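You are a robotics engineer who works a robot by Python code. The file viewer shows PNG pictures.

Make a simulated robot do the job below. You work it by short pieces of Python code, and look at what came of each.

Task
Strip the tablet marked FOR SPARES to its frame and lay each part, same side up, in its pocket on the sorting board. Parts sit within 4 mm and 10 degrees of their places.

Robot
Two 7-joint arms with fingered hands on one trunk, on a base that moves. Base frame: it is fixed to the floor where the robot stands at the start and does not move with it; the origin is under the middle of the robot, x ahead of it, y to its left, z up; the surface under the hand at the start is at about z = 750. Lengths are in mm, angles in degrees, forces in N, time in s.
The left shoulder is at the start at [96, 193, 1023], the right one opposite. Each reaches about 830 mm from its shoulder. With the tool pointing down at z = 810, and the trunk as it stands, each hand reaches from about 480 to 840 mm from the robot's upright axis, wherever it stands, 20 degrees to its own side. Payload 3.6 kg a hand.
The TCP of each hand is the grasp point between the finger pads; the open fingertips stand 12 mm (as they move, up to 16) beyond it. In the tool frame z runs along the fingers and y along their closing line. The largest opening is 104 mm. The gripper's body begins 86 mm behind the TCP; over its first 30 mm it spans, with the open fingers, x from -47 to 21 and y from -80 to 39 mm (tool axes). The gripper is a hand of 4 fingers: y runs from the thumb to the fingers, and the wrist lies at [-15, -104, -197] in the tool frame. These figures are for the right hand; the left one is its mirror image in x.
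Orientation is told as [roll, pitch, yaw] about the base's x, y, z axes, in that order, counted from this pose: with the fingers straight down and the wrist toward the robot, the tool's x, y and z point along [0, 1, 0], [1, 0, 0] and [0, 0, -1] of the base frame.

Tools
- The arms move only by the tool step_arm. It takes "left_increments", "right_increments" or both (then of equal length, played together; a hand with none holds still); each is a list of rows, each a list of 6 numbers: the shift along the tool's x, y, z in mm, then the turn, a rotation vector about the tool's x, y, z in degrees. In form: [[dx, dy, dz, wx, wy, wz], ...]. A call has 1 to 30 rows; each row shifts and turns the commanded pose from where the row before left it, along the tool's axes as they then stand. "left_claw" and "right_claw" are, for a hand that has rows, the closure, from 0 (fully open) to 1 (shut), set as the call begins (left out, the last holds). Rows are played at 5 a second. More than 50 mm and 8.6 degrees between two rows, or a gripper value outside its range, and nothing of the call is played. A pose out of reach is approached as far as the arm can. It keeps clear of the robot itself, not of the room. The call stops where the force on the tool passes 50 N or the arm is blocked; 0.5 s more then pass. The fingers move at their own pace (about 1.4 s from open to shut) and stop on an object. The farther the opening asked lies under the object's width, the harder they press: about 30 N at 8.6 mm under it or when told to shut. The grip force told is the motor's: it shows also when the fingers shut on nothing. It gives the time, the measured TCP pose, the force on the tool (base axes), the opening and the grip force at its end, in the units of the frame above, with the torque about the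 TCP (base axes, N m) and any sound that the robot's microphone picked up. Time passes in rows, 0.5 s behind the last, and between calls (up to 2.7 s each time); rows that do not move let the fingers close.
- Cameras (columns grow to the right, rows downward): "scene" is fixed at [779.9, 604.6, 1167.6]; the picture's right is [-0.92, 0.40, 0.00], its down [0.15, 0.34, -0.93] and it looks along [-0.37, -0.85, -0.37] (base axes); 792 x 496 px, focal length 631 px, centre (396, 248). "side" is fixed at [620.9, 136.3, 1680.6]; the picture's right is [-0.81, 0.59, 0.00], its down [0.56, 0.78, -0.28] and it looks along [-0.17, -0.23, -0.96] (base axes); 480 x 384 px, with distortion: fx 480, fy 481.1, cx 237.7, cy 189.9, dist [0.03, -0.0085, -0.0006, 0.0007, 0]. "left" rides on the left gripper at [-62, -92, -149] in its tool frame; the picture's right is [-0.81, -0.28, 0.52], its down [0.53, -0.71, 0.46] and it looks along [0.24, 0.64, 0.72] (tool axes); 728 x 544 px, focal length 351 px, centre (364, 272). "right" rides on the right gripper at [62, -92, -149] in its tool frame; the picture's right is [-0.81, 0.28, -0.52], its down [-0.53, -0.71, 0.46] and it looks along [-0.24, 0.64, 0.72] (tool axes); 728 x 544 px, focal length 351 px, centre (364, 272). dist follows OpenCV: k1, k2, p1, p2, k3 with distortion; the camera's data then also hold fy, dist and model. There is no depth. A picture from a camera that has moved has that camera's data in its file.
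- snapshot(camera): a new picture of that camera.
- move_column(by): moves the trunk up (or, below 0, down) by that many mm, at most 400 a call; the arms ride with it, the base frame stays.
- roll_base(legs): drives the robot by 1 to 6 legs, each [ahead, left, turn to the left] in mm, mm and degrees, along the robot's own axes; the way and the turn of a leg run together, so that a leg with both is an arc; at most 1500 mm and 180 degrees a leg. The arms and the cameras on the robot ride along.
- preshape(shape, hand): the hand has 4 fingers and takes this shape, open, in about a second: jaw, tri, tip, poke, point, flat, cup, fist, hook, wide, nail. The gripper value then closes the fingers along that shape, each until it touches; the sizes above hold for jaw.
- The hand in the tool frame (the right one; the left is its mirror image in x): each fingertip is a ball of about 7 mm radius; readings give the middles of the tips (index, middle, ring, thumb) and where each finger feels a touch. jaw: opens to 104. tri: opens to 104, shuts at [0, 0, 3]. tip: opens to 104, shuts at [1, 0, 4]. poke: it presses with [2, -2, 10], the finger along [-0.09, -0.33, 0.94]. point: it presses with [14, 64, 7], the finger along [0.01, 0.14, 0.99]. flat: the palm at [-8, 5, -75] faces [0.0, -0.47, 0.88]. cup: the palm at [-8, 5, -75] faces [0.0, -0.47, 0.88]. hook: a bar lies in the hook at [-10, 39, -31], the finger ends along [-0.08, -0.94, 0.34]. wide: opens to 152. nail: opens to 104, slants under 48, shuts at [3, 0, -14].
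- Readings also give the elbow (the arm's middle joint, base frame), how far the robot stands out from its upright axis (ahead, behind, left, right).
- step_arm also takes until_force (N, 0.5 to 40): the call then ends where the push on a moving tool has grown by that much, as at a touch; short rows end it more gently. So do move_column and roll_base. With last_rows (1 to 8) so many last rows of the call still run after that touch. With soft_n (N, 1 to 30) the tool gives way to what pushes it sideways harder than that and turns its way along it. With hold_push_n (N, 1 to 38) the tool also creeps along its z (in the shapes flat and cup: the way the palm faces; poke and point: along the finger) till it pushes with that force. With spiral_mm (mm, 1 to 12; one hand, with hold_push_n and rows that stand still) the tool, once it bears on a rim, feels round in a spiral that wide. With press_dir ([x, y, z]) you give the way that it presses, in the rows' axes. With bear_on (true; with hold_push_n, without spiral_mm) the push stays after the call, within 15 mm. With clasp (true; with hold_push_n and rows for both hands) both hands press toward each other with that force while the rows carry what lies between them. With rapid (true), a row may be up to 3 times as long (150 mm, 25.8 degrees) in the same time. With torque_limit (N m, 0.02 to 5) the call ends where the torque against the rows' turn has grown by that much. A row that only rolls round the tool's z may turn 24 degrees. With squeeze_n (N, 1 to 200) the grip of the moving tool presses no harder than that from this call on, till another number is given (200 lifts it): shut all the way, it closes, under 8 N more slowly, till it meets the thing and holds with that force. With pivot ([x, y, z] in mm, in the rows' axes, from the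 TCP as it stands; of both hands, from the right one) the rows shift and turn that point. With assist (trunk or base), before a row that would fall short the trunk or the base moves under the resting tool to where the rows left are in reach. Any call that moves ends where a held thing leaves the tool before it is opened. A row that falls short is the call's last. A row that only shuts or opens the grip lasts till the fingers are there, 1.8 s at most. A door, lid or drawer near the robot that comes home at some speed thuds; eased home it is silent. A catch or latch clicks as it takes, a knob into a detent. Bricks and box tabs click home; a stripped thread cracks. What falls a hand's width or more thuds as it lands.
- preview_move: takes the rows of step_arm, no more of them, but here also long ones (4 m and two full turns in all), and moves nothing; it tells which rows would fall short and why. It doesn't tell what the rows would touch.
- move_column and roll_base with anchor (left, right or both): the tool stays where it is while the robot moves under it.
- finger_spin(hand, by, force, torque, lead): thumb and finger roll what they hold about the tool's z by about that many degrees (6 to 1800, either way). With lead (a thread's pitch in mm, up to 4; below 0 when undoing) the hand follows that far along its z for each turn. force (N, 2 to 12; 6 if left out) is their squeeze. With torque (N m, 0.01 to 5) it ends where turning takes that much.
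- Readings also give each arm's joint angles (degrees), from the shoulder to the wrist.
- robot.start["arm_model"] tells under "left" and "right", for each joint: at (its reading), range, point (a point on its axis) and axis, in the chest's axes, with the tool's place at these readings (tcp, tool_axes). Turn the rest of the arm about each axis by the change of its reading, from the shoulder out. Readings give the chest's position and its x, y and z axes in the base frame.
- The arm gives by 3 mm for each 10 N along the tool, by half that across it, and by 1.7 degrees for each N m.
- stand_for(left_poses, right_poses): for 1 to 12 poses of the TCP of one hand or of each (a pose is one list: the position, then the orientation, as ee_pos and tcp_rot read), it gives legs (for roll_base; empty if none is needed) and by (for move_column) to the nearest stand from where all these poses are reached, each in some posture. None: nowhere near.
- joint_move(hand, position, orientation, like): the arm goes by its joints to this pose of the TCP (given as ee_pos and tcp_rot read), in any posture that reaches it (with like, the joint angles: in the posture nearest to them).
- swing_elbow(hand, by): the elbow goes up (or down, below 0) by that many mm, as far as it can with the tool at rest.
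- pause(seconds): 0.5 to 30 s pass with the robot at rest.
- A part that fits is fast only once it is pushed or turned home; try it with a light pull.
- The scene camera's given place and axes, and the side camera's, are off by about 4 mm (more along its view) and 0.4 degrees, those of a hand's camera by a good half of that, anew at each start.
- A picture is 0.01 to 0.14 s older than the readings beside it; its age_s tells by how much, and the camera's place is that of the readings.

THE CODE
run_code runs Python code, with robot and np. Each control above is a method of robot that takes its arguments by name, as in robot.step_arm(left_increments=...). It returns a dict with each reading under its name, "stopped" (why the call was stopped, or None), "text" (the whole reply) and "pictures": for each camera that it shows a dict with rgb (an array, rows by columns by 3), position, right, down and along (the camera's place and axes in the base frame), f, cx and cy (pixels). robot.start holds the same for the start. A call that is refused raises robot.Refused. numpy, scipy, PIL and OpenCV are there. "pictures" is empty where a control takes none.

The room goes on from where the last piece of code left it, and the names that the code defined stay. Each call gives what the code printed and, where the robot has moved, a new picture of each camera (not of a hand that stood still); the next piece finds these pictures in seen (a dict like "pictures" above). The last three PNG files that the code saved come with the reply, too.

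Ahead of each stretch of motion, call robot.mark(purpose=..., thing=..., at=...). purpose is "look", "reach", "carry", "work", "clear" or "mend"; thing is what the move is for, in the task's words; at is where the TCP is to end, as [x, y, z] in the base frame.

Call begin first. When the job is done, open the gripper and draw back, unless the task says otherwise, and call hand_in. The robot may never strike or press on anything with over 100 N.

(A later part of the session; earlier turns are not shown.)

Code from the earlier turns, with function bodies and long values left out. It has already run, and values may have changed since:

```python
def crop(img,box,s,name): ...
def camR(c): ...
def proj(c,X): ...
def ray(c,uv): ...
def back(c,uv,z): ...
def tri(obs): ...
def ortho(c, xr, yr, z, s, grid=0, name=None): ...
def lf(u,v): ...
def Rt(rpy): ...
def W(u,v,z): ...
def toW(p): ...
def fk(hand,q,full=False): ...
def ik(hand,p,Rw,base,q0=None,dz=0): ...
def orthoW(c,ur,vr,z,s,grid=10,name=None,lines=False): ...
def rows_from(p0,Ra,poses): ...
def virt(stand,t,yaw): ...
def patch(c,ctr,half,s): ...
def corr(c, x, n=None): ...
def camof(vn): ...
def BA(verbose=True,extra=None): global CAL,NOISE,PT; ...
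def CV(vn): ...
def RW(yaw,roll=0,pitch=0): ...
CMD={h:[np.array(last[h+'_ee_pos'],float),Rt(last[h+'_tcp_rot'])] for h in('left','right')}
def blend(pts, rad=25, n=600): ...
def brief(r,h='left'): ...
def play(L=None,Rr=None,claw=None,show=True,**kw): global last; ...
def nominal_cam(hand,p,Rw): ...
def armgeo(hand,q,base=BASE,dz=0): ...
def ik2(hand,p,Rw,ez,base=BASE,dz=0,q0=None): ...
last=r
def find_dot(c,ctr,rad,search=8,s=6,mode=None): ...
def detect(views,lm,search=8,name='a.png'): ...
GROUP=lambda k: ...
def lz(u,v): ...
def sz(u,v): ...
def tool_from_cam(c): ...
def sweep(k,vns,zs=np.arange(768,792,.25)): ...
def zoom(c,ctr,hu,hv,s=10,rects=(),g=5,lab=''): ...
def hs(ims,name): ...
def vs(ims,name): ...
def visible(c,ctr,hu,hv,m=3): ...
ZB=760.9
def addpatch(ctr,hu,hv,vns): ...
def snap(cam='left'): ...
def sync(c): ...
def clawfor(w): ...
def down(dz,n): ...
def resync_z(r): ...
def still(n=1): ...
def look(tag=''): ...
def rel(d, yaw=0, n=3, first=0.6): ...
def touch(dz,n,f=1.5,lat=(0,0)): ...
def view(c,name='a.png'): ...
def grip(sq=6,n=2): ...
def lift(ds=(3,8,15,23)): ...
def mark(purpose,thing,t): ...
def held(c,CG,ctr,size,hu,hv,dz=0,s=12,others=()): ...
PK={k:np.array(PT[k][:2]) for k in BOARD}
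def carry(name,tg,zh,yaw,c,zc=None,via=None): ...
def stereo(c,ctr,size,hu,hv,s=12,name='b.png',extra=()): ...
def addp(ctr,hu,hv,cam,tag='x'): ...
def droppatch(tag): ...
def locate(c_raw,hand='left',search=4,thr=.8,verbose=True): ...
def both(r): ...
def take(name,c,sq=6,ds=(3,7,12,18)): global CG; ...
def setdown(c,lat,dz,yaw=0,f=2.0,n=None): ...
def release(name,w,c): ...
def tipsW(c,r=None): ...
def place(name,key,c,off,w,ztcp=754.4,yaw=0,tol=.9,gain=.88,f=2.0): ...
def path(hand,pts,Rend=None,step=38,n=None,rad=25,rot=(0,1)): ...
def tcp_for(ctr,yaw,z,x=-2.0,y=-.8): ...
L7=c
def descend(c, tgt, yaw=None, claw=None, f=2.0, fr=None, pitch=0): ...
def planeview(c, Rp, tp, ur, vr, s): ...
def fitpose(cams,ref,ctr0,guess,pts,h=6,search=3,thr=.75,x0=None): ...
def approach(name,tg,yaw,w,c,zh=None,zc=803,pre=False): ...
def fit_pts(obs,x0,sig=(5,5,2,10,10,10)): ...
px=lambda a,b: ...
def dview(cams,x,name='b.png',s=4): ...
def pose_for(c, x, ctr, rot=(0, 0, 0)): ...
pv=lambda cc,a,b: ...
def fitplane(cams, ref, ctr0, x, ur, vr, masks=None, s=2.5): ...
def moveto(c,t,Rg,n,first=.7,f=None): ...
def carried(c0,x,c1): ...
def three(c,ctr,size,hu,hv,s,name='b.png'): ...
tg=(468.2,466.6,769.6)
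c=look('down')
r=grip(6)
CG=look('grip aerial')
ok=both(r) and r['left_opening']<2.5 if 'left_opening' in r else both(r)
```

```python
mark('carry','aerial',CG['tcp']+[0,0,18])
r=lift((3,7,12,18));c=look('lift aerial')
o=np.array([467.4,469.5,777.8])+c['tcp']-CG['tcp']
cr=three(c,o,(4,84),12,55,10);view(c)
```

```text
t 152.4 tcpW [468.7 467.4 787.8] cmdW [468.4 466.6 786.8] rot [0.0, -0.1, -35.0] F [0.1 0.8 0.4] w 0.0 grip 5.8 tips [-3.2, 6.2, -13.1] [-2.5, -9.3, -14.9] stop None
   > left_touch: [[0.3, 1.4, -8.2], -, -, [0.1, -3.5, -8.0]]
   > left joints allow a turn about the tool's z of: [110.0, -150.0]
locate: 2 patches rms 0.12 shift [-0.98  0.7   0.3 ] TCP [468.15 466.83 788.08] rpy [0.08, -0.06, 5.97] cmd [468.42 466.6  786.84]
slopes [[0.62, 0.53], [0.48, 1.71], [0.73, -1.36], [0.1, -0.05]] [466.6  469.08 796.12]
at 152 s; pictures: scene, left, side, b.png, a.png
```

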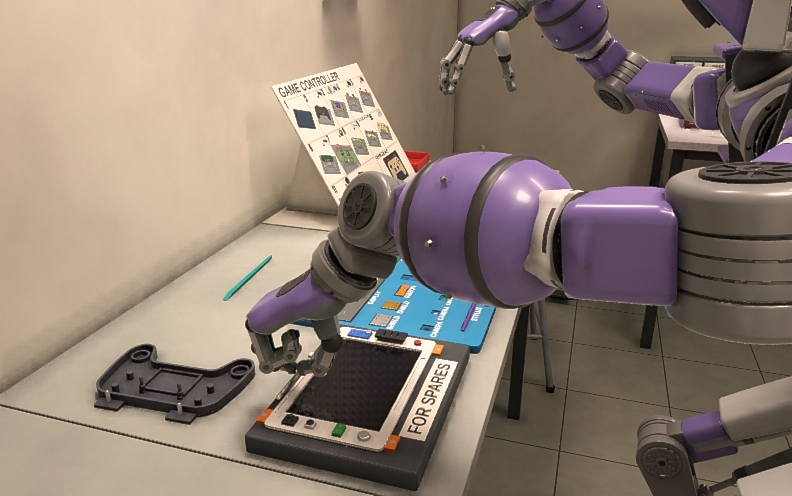

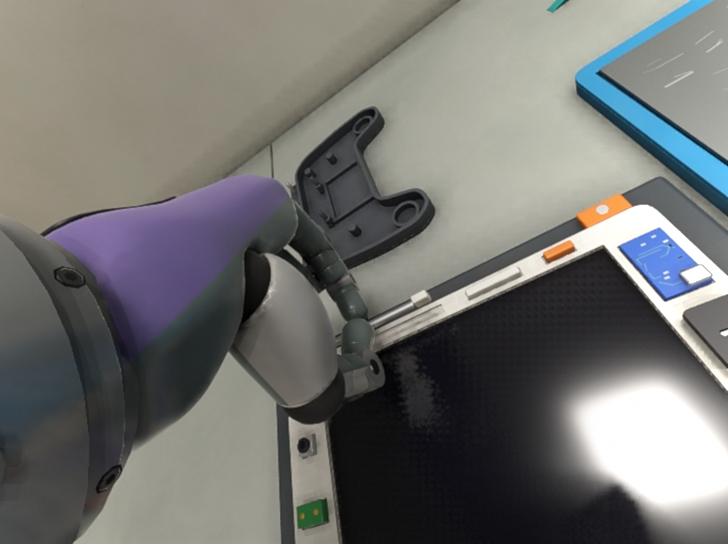

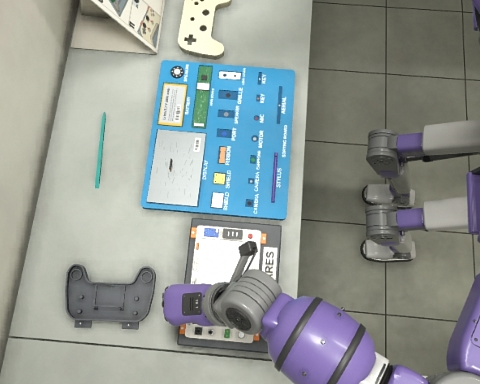

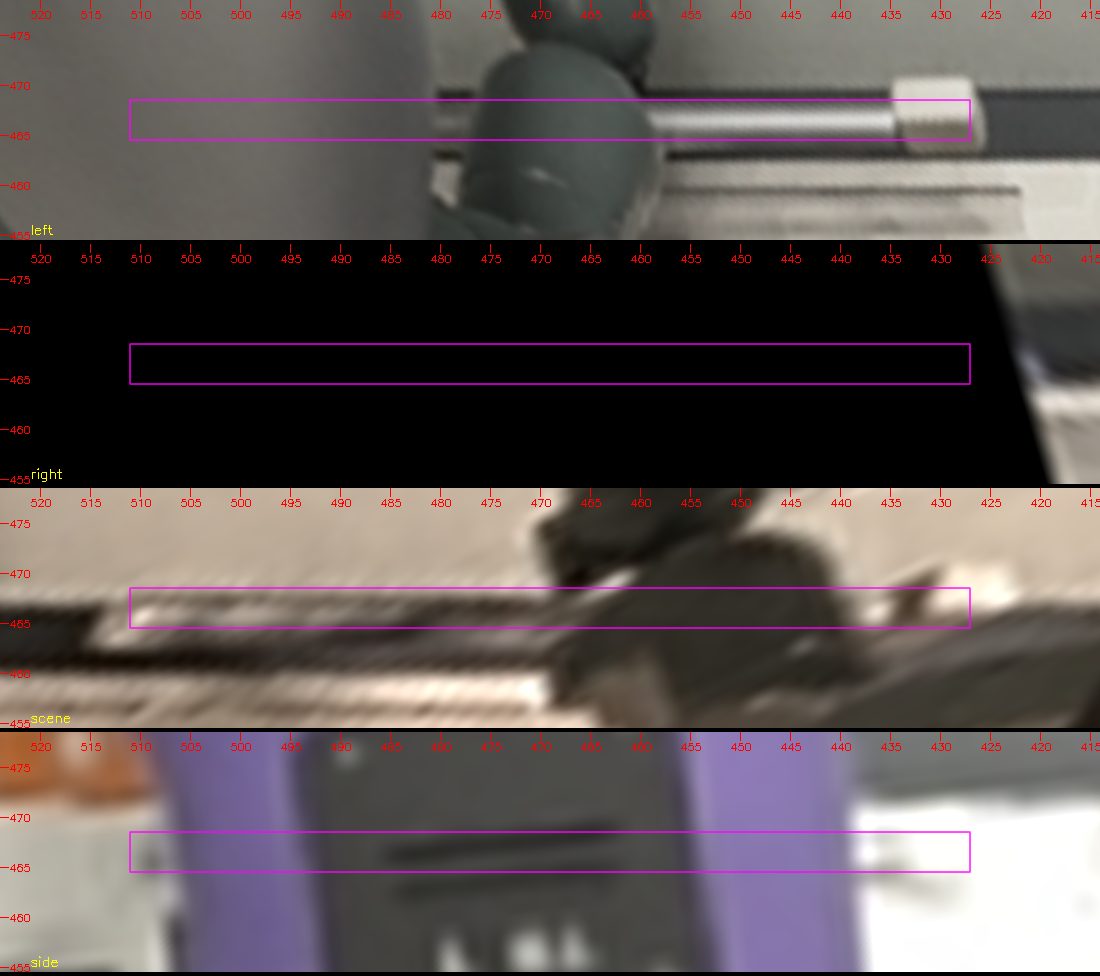

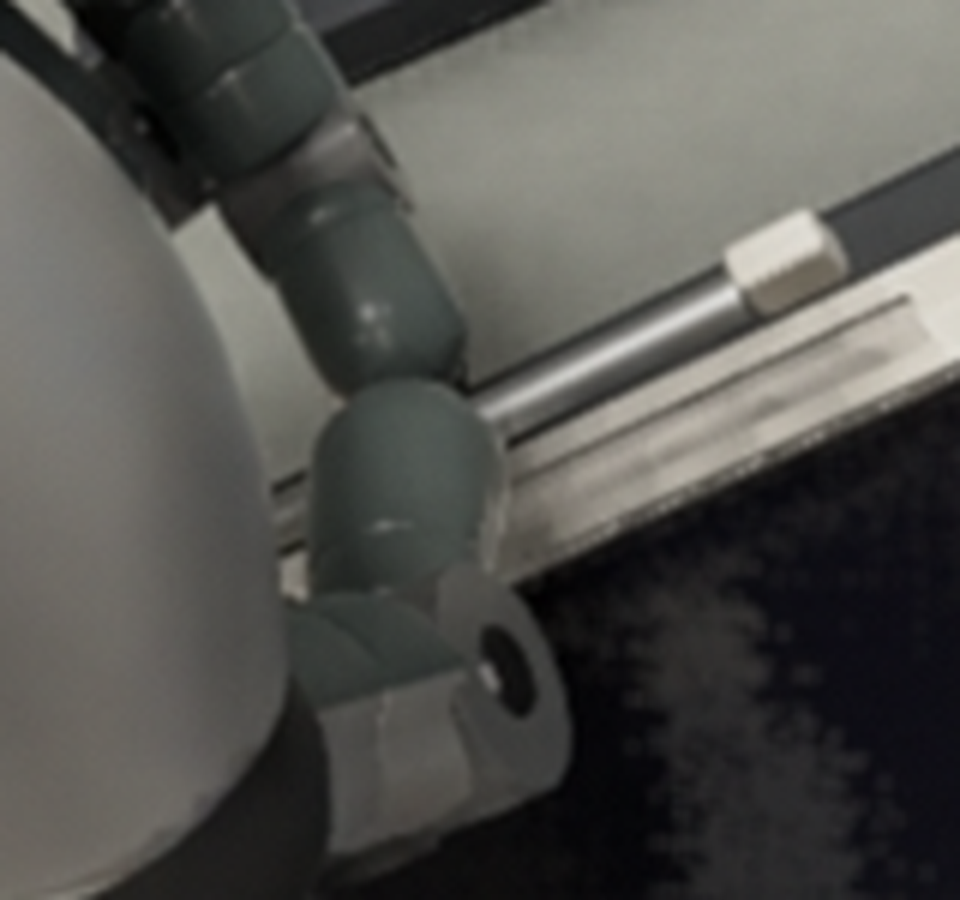

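```python
off=np.array([-1.5,2.2,7.6]);tg=PK['aerial']-off[:2]
def pv(pts,yaw):
    Lp=path('left',pts,RW(yaw),rad=30,step=34,rot=(.05,.9))
    return robot.preview_move(left_increments=rows_from(*CMD['left'],Lp))['text'].split('\n')[0]
t=pv([W(465,460,796),W(335,59,788),W(*tg,770),W(*tg,754)],6);print(t)
if 'every row' in t:
    c=carry('aerial',tg,760,6,c)
    cr=three(c,c['tcp']+off,(4,84),10,52,11);view(c)
```

```text
every row is in reach
t 156.3 tcpW [332.6  50.  761.2] cmdW [332.6  49.5 760. ] rot [0.2, 0.1, -35.1] F [ 0.3 -0.9  0. ] w 0.0 grip 5.8 tips [-5.1, 3.1, -14.6] [-3.6, -8.5, -14.4] stop None
   > left_touch: [[-4.6, -2.0, -11.1], -, -, [-4.2, -2.7, -9.1]]
   > left joints allow a turn about the tool's z of: [80.0, -70.0]
locate: 18 patches rms 0.07 shift [ 0.09  0.93 -0.45] TCP [332.52  49.44 760.4 ] rpy [-0.01, 0.09, 5.97] cmd [332.6  49.5 760. ]
slopes [[0.61, 0.52], [0.1, 0.53], [0.34, -2.3], [-0.05, -0.5]] [331.02  51.64 768.  ]
at 156 s; pictures: scene, left, side, b.png, a.png
```

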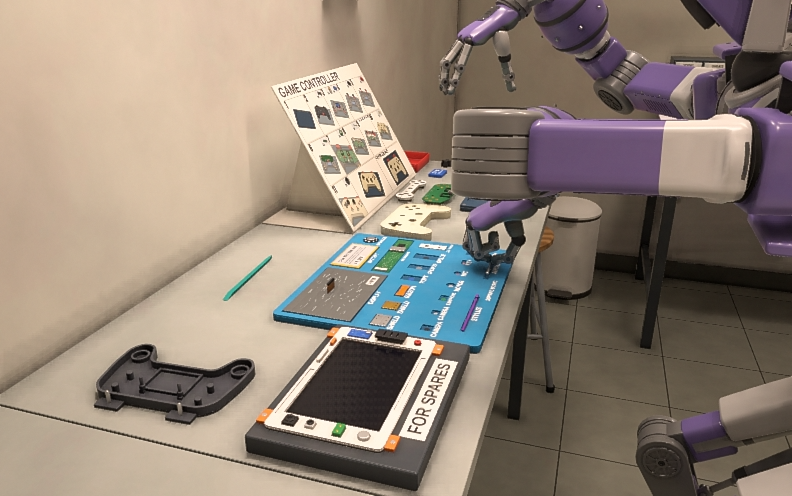

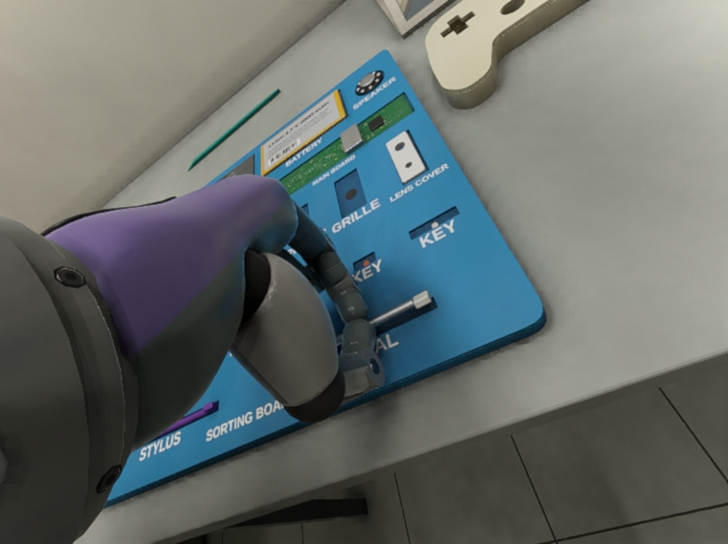

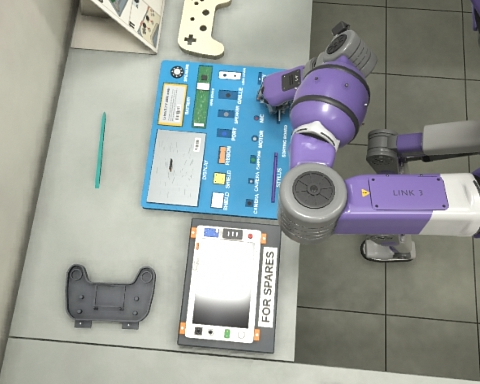

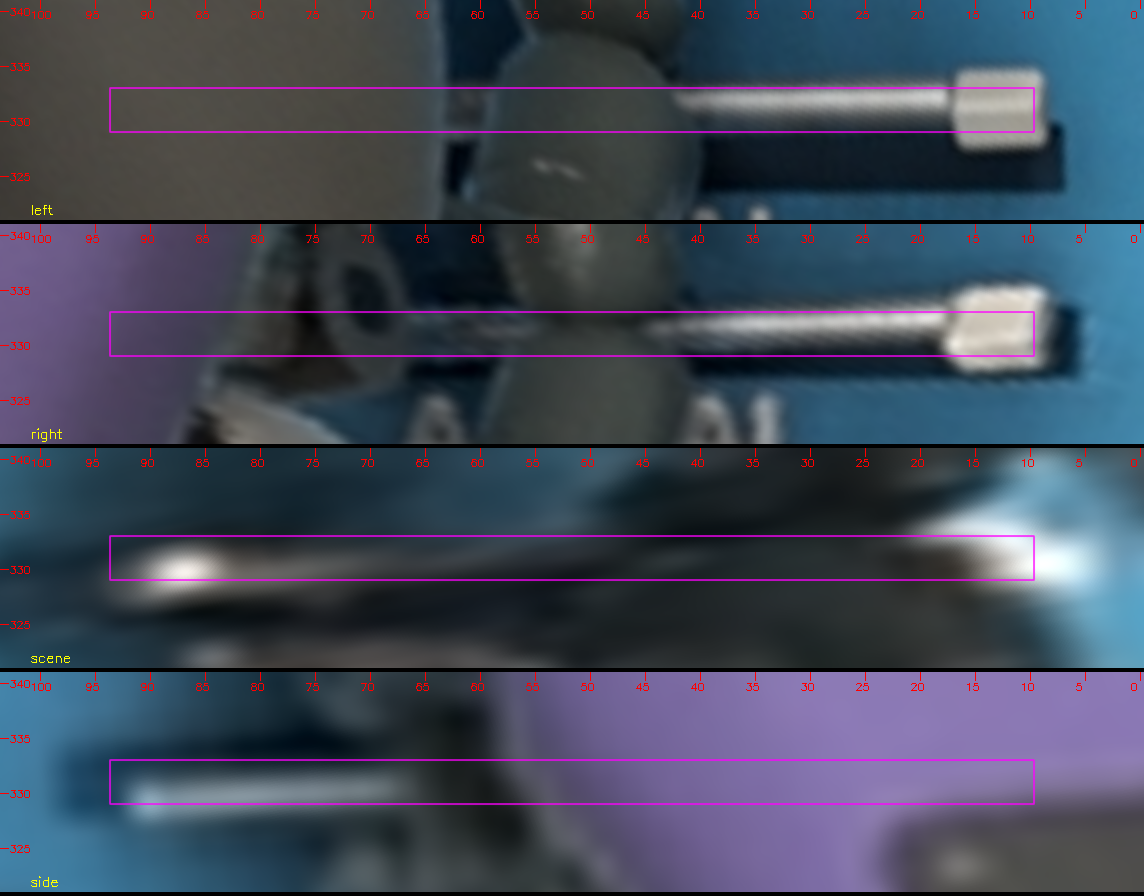

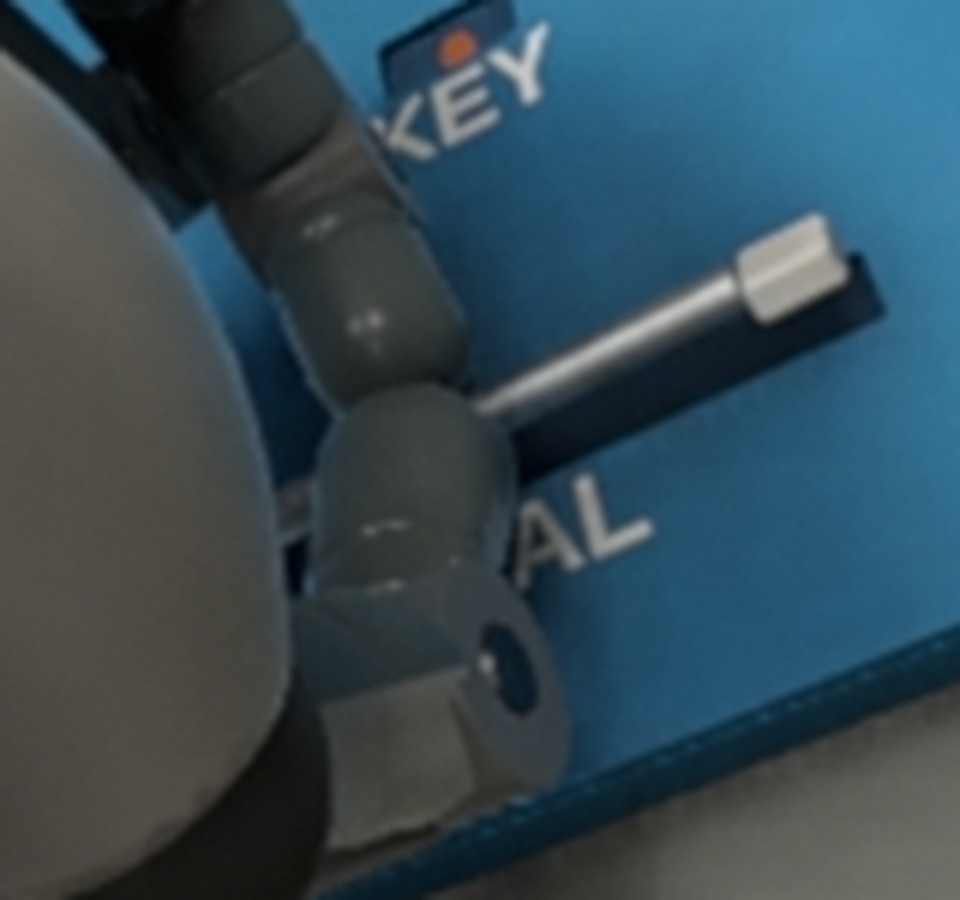

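```python
def avg(cam,n=4):
    xs=[snap(cam) for _ in range(n)];x=dict(xs[-1]);x['rgb']=np.mean([y['rgb'].astype(float) for y in xs],0).round().astype(np.uint8);return x
CA=c
c2=look('again');cr=locate(snap('right'),'right',verbose=False)
o=c2['tcp']+off;cap=o+[.6,-38,0]
ims=[zoom(x,cap,9,12,26,[(cap[0],cap[1],4,8)],lab=n,g=2) for n,x in (('left before',CA),('left now',c2),('right',cr),('scene',corr(snap('scene'),CAL['scene'])))]
vs([hs(ims[:2],None),hs(ims[2:],None)],'b.png')
ims=[zoom(x,(467.6,431.5,777.8),9,12,26,[(467.8,431.5,4,8)],lab=n,g=2) for n,x in (('grip',CG),('L7',L7))]
hs(ims,'a.png')
print(c2['tcp'],[((cap[:2]-toW(x['position'])[:2])/(x['position'][2]-cap[2])).round(2) for x in (c2,cr)])
```

```text
locate: 18 patches rms 0.07 shift [ 0.09  0.93 -0.44] TCP [332.52  49.44 760.4 ] rpy [-0.01, 0.09, 5.97] cmd [332.6  49.5 760. ]
[332.5202213   49.442006   760.39850212] [array([0.62, 0.25]), array([0.11, 0.43])]
at 156 s; pictures: b.png, a.png
```

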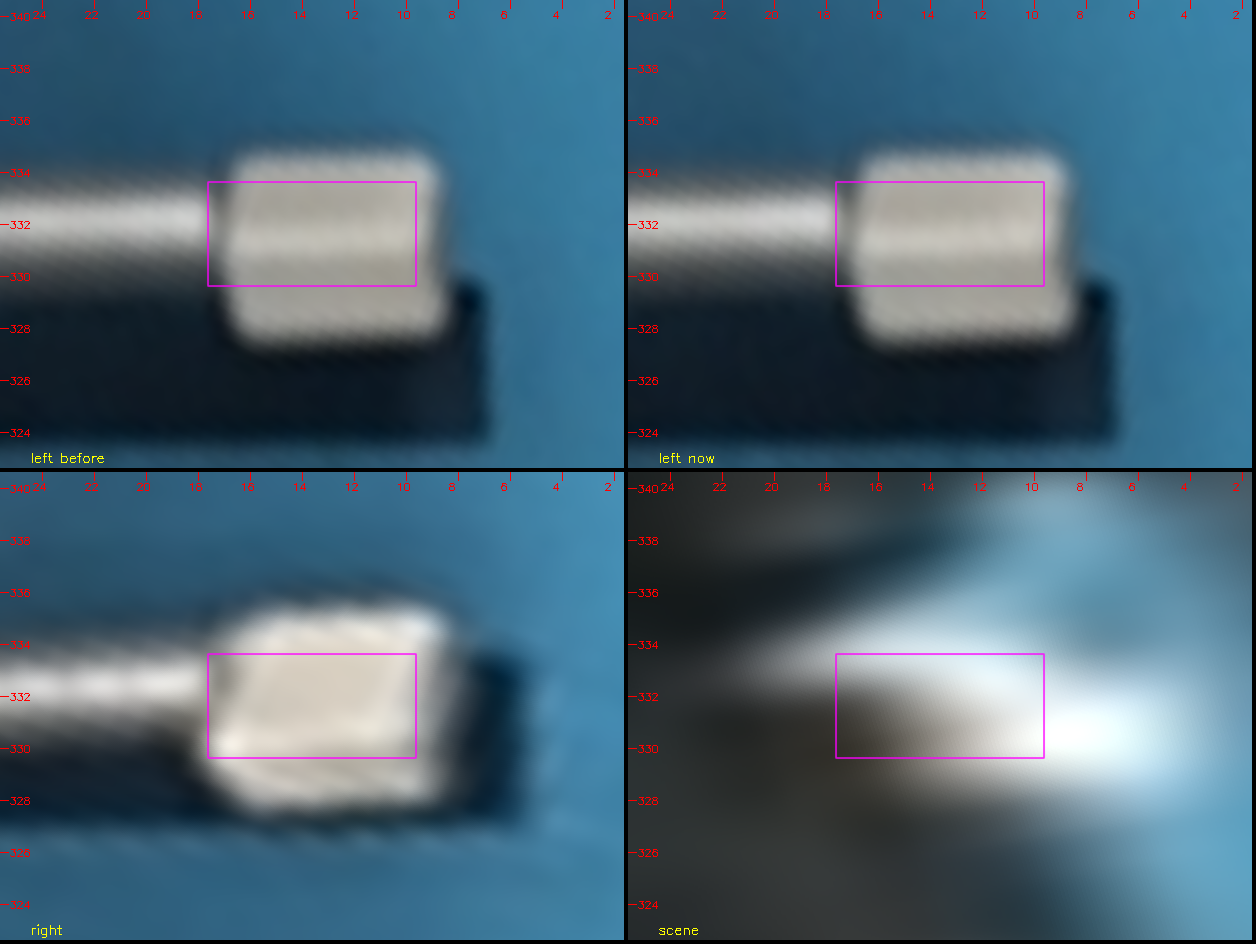

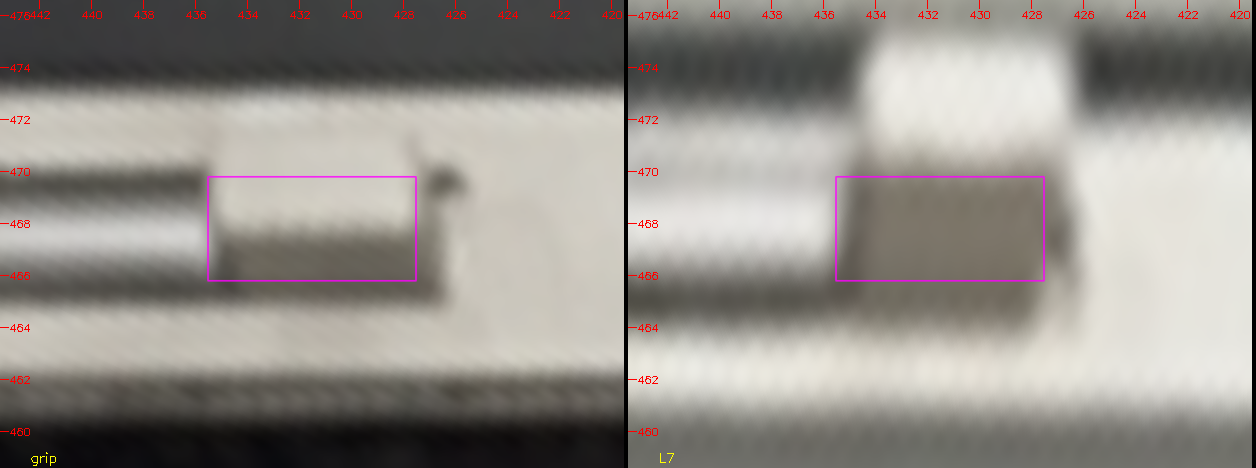

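```python
c=c2
mark('carry','aerial',(331.6,50.1,754.6))
c=setdown(c,(-.95,.65),c['tcp'][2]-754.5,yaw=-3.2,f=2.0)
off=np.array([-1.5,1.7,7.6]);o=c['tcp']+off
cr=three(c,o,(4,84),10,52,11)
cap=o+[-.5,-38,0]
hs([zoom(x,cap,9,12,26,[(331.1,51.7,6.4,86.4)],lab=n,g=2) for n,x in (('left',c),('right',cr))],'a.png');print(cap)
```

```text
t 158.5 tcpW [330.   50.2 757.2] cmdW [331.6  50.1 754.1] rot [0.2, 0.2, -38.4] F [0.5 0.7 0.6] w 0.0 grip 5.6 tips [-4.8, 3.9, -15.2] [-1.4, -6.6, -15.7] stop stopped in row 8 (left hand): the force on the tool changed by as much as was asked; the commanded pose now lies on the row's line, as far along as the tool got
   > left joints allow a turn about the tool's z of: [80.0, -70.0]
   > stopped in row 8 (left hand): the force on the tool changed by as much as was asked; the commanded pose now lies on the row's line, as far along as the tool got
locate: 8 patches rms 0.12 shift [-0.98  1.64 -1.87] TCP [330.43  50.57 755.68] rpy [-0.04, 0.07, 2.55] cmd [331.65  50.15 754.1 ]
slopes [[0.64, 0.48], [0.1, 0.53], [0.33, -2.28], [-0.05, -0.5]] [328.93  52.27 763.28]
[328.43389342  14.26809616 763.27717221]
at 159 s; pictures: scene, left, side, b.png, a.png
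```

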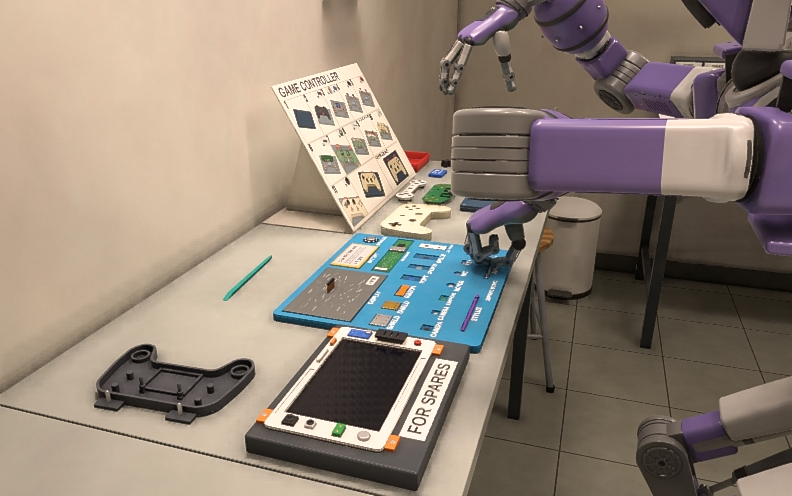

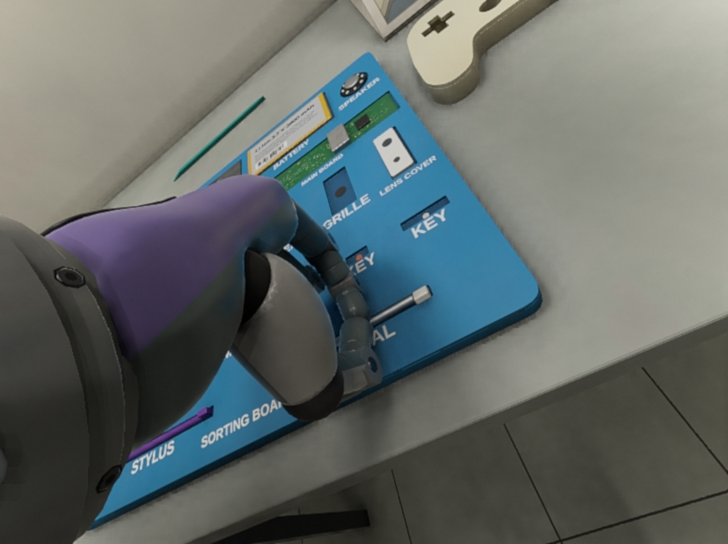

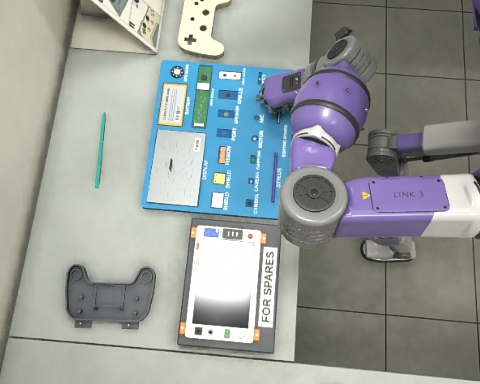

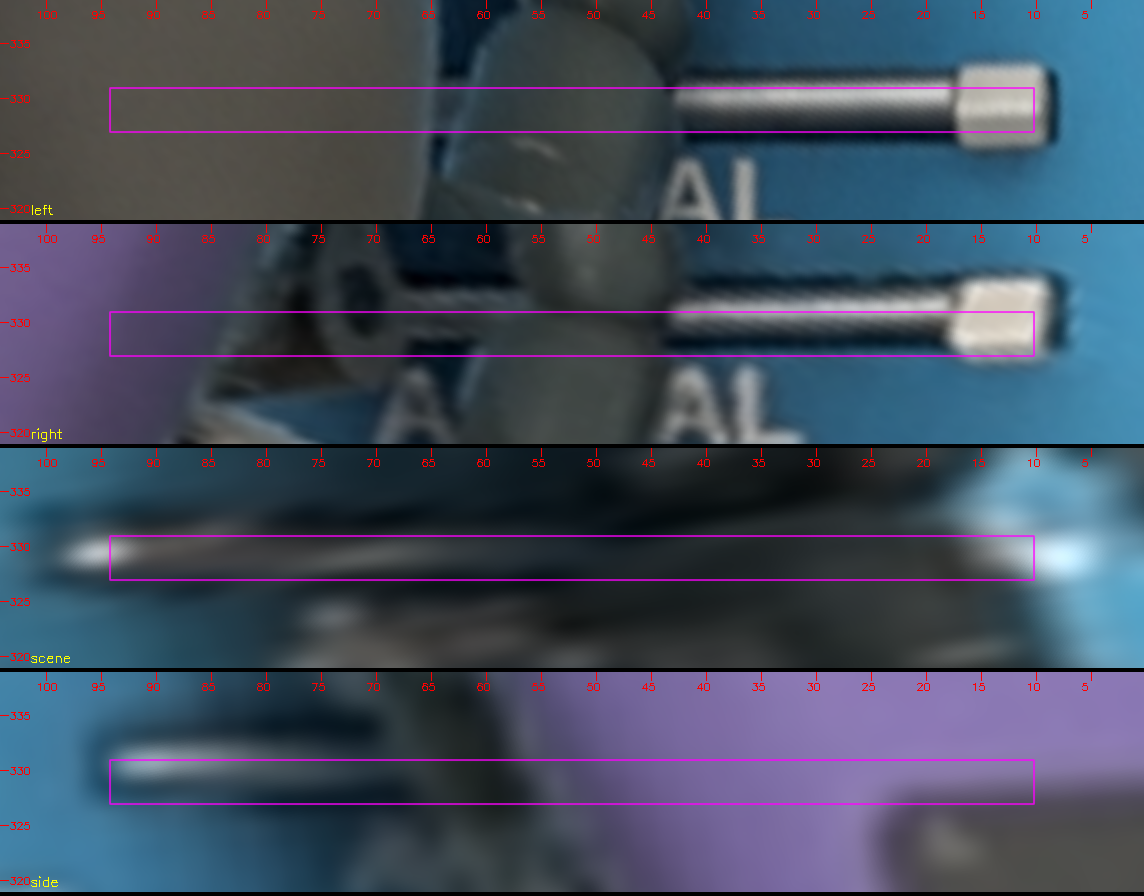

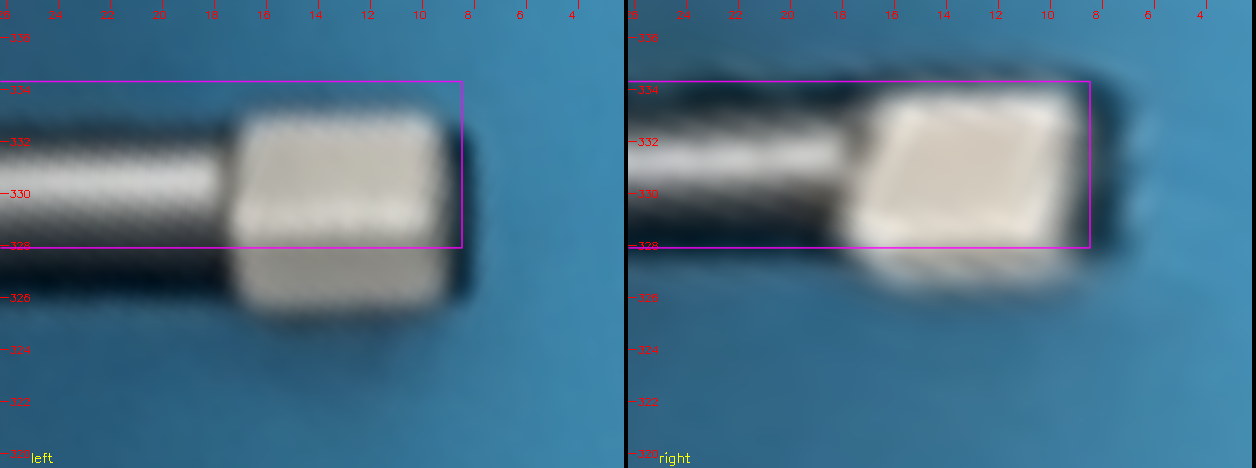

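```python
c=look('now');cr=locate(snap('right'),'right',verbose=True)
ims=[zoom(x,(331,27,ZB),8,23,26,[(331.1,51.7,6.4,86.4)],lab=n,g=2) for n,x in (('left',c),('right',cr))]
vs(ims,'b.png');view(c)
print([((np.array([331,13])-toW(x['position'])[:2])/(x['position'][2]-ZB)).round(2) for x in (c,cr)])
print(last['text'])
```

```text
locate: 8 patches rms 0.12 shift [-0.98  1.64 -1.87] TCP [330.43  50.57 755.68] rpy [-0.04, 0.07, 2.55] cmd [331.65  50.15 754.1 ]
locate: 16 patches rms 0.06 shift [-0.05  2.64  0.39] [array([0.65, 0.2 ]), array([0.1 , 0.43])]
t: 158.5
left_ee_pos: [282.0, -178.6, 757.2]
left_tcp_rot: [0.2, 0.2, -38.4]
left_ft_force: [0.9, 0.2, 0.6]
left_ft_torque: [-0.02, -0.02, 0.0]
left_width: 0.0
left_finger_force: 5.6
left_shape: nail
left_fingertips: [[-4.8, 3.9, -15.2], [7.3, -1.9, -59.5], [24.7, -5.3, -66.5], [-1.4, -6.6, -15.7]]
left_joint angles: [126.7, 13.3, -103.6, 120.8, 48.9, -93.1, 114.0]
left_elbow: [438.8, 63.6, 1012.8]
right_ee_pos: [198.1, -381.8, 1013.8]
right_tcp_rot: [0.6, -0.3, -7.6]
right_ft_force: [-0.6, 0.2, -1.1]
right_ft_torque: [0.03, -0.03, 0.0]
right_width: 103.6
right_finger_force: 0.0
right_shape: jaw
right_fingertips: [[5.1, 57.9, 2.7], [-10.8, 59.2, 4.1], [-27.8, 58.8, 0.2], [0.5, -59.8, 2.2]]
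right_joint angles: [114.6, 58.8, -36.0, 103.7, -90.9, 96.9, -172.5]
right_elbow: [-115.5, -364.0, 1009.6]
left joints allow a turn about the tool's z of: [80.0, -70.0]
trunk travel left (down, up): [-250.0, 286.0]
robot x, y, heading: [-23.0, 155.4, -41.6]
stands out: [598.0, 292.0, 304.0, 528.0]
chest position: [37.8, 103.2, 1034.5]
chest axes: [[0.6004, -0.5308, -0.5981], [0.6623, 0.7492, 0.0], [0.4481, -0.3961, 0.8014]]
stopped in row 8 (left hand): the force on the tool changed by as much as was asked; the commanded pose now lies on the row's line, as far along as the tool got
at 159 s; pictures: b.png, a.png
```

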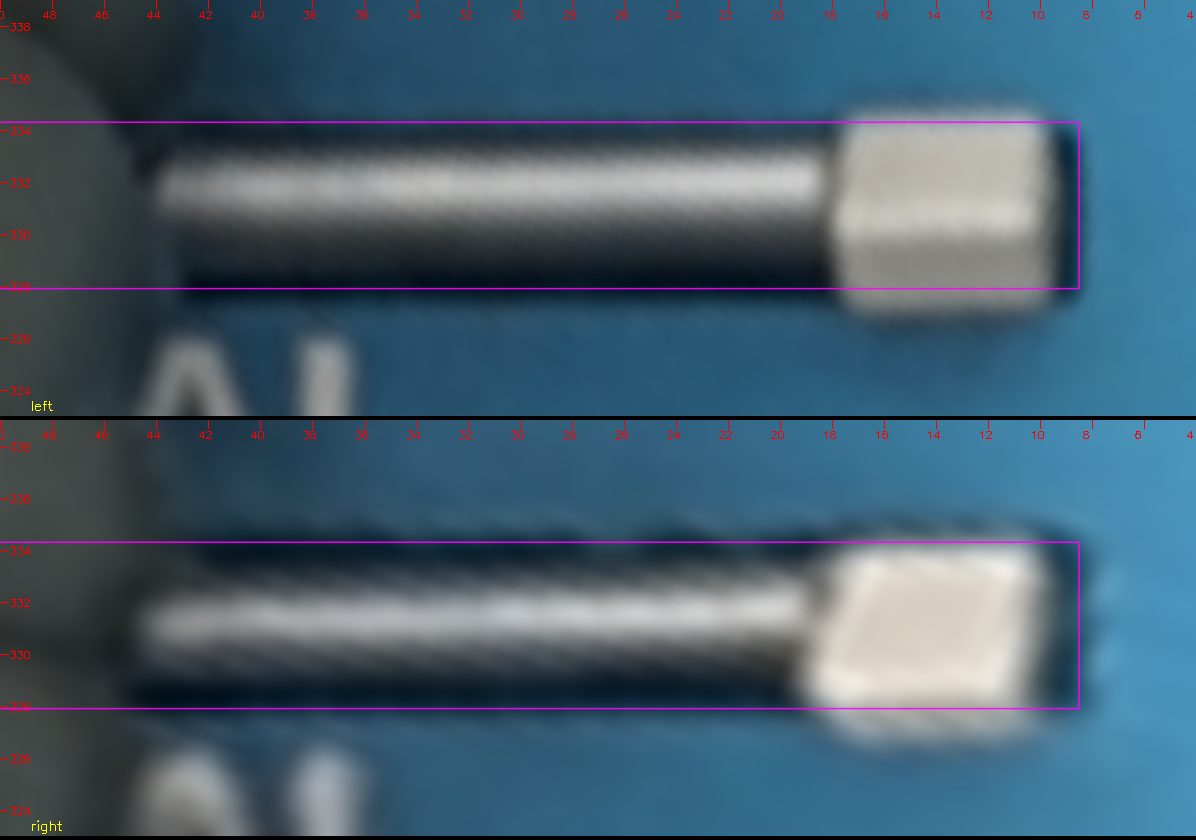

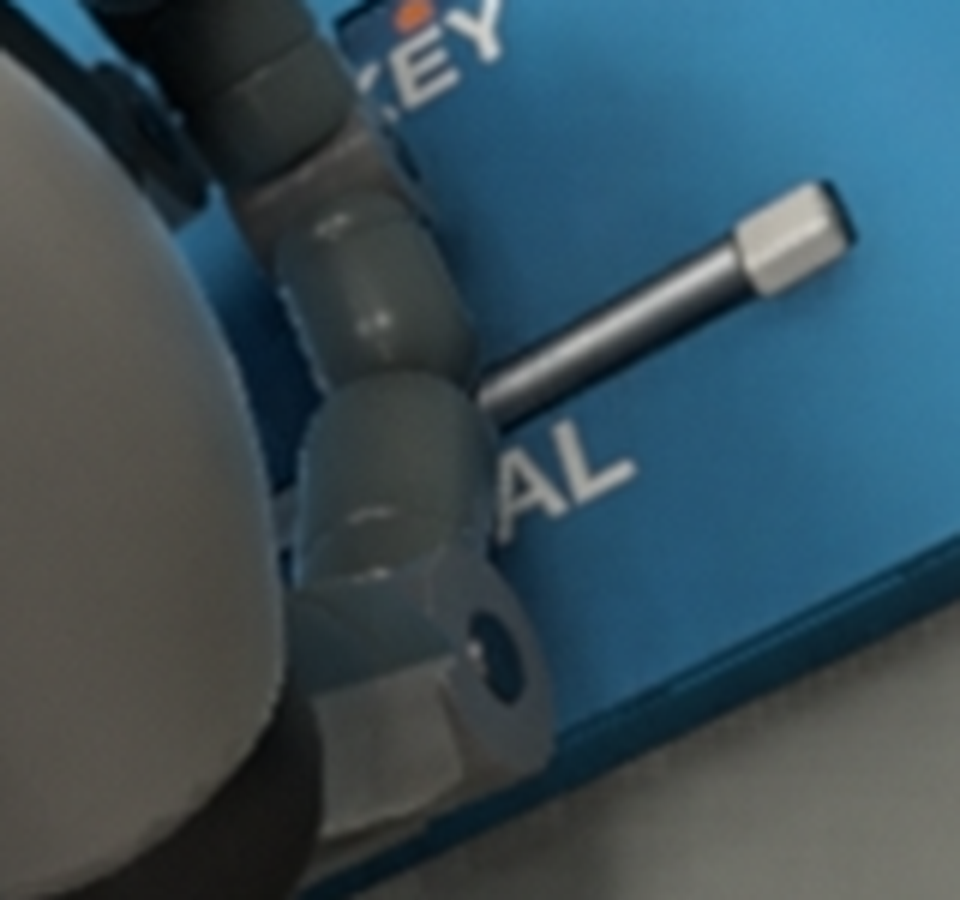

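```python
c=locate(snap(),search=7)
sync(c);p=c['tcp']
mark('mend','aerial',(328.7,13,754.6))
L=[(W(p[0],p[1],p[2]+3),c['R']),(W(p[0],p[1],p[2]+7),c['R'])]
CMD0=[CMD['left'][0].copy(),CMD['left'][1].copy()]
CMD['left']=[L[-1][0].copy(),L[-1][1].copy()]
L2=path('left',[W(329.8,40,765),W(328.7,16,765),W(328.7,13,761)],RW(6),rad=8,step=14)
CMD['left']=CMD0
r=play(L+L2,claw=clawfor(14))
c=look('hover cap');cr=locate(snap('right'),'right',verbose=False)
print(tipsW(c))
vs([zoom(x,(329,20,762),14,30,18,[(331.1,51.7,6.4,86.4)],lab=n,g=2) for n,x in (('left',c),('right',cr))],'b.png');view(c)
```

```text
locate: 18 patches rms 0.1 shift [-0.72  1.56 -1.83] TCP [330.52  50.55 755.64] rpy [-0.03, 0.13, 2.59] cmd [331.65  50.15 754.1 ]
t 160.3 tcpW [329.2  14.4 761.6] cmdW [328.7  13.  761. ] rot [0.4, -0.1, -35.1] F [-0.3 -0.4 -0.8] w 13.7 grip 0.0 tips [-2.6, 14.1, -13.0] [-2.8, -14.5, -14.5] stop None
   > left joints allow a turn about the tool's z of: [80.0, -70.0]
locate: 13 patches rms 0.08 shift [-0.14  1.19 -0.24] TCP [329.25  14.07 761.1 ] rpy [0.14, -0.25, 5.86] cmd [328.7  13.  761. ]
[array([343.5,  12.9, 774.2]), array([315.1,   9.8, 775.5])]
at 160 s; pictures: scene, left, side, b.png, a.png
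```

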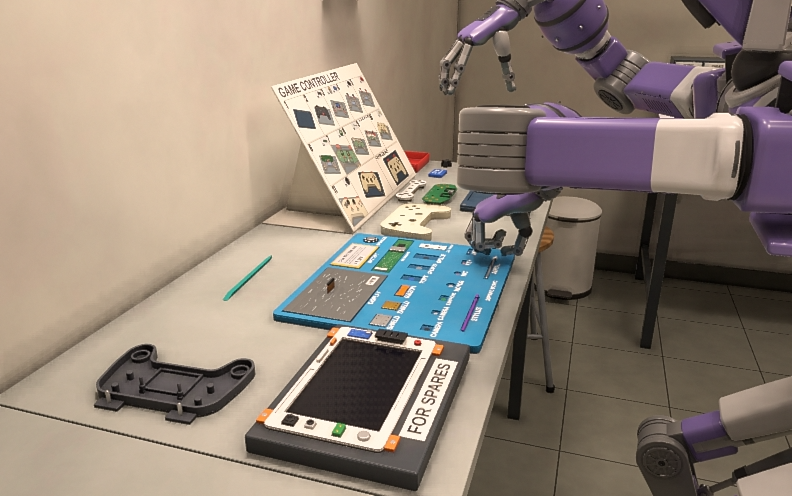

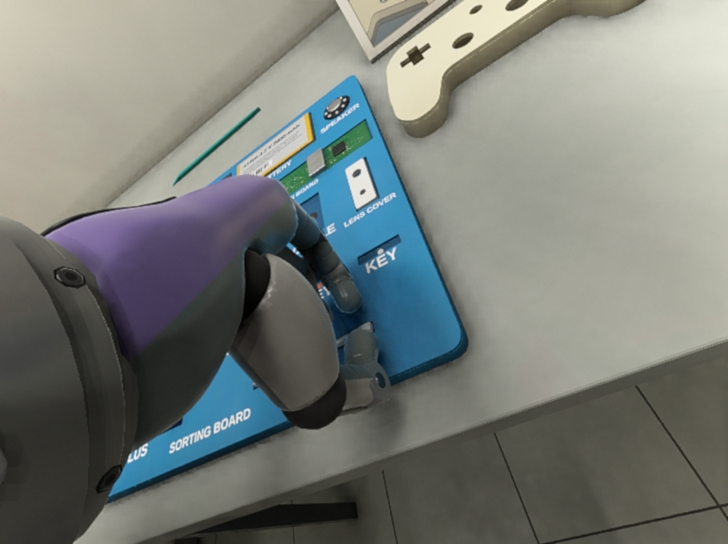

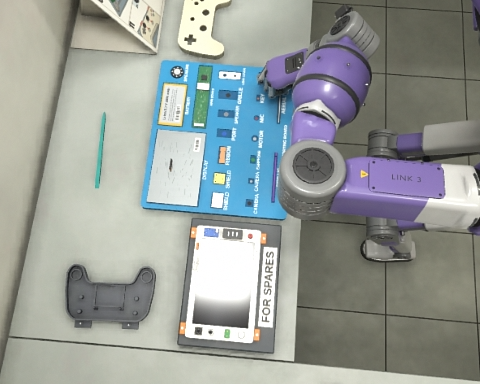

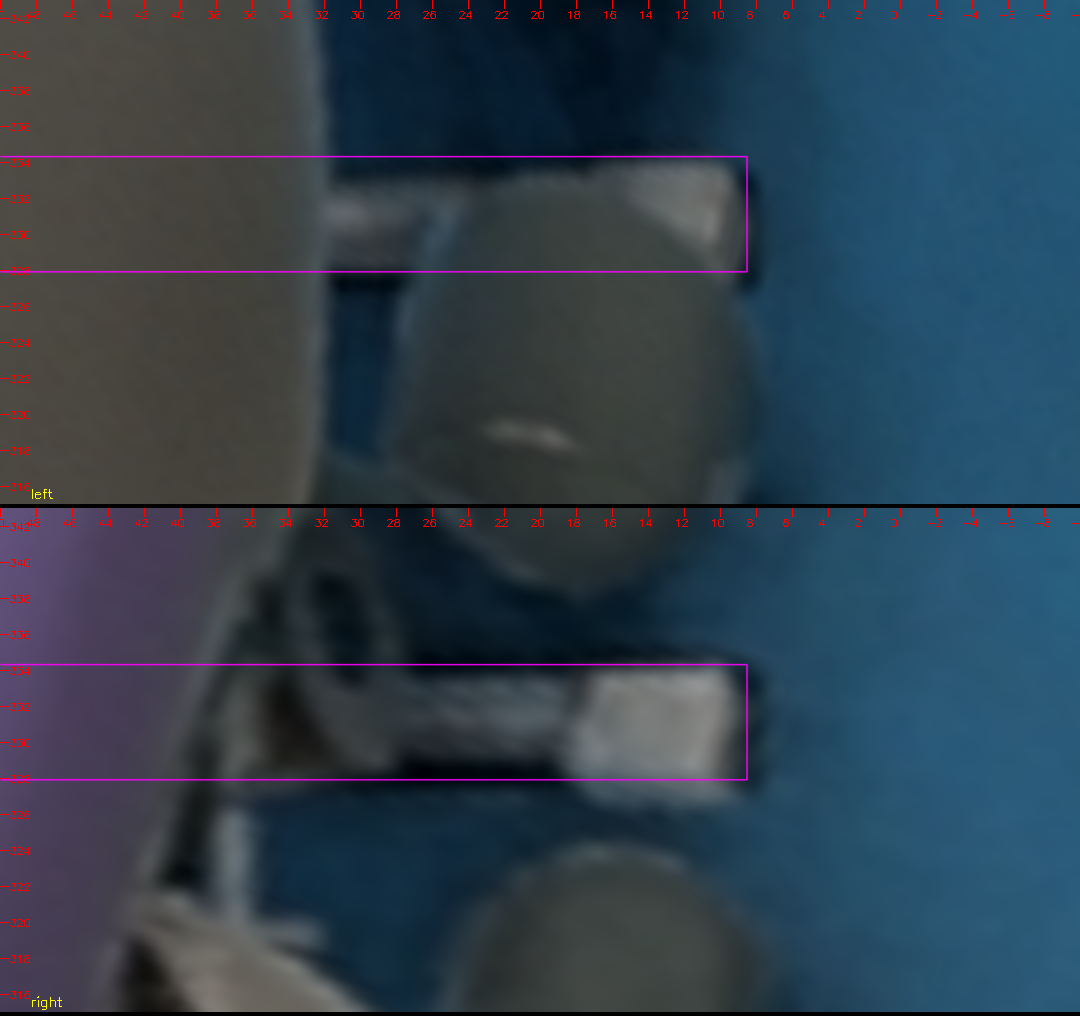

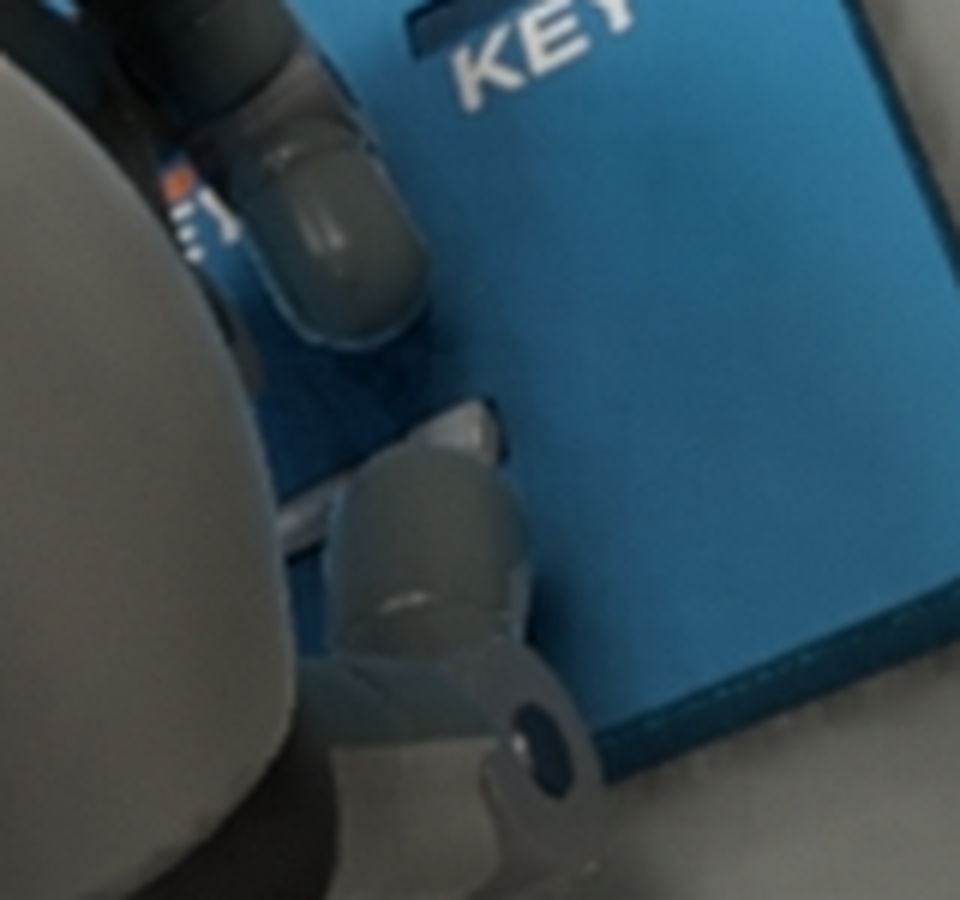

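```python
r=descend(c,(328.5,13.2,754.5),6,f=2.5,fr=[.3,.6,.8,.92,1])
c=look('down cap');cr=locate(snap('right'),'right',verbose=False)
print(tipsW(c))
vs([zoom(x,(329,20,762),14,30,18,[(331.1,51.7,6.4,86.4)],lab=n,g=2) for n,x in (('left',c),('right',cr))],'b.png')
```

```text
t 161.6 tcpW [328.9  12.9 755.5] cmdW [328.1  12.5 754.5] rot [-0.5, 0.1, -34.6] F [ 0.8 -0.4  0. ] w 13.7 grip 0.0 tips [-2.6, 14.1, -13.0] [-2.8, -14.5, -14.5] stop None
   > left joints allow a turn about the tool's z of: [80.0, -70.0]
locate: 11 patches rms 0.07 shift [-0.01  1.65 -0.99] TCP [328.91  12.77 755.11] rpy [-0.5, 0.17, 6.38] cmd [328.11  12.45 754.46]
[array([343.2,  11.9, 768.1]), array([314.8,   8.5, 769.7])]
at 162 s; pictures: scene, left, side, b.png
```

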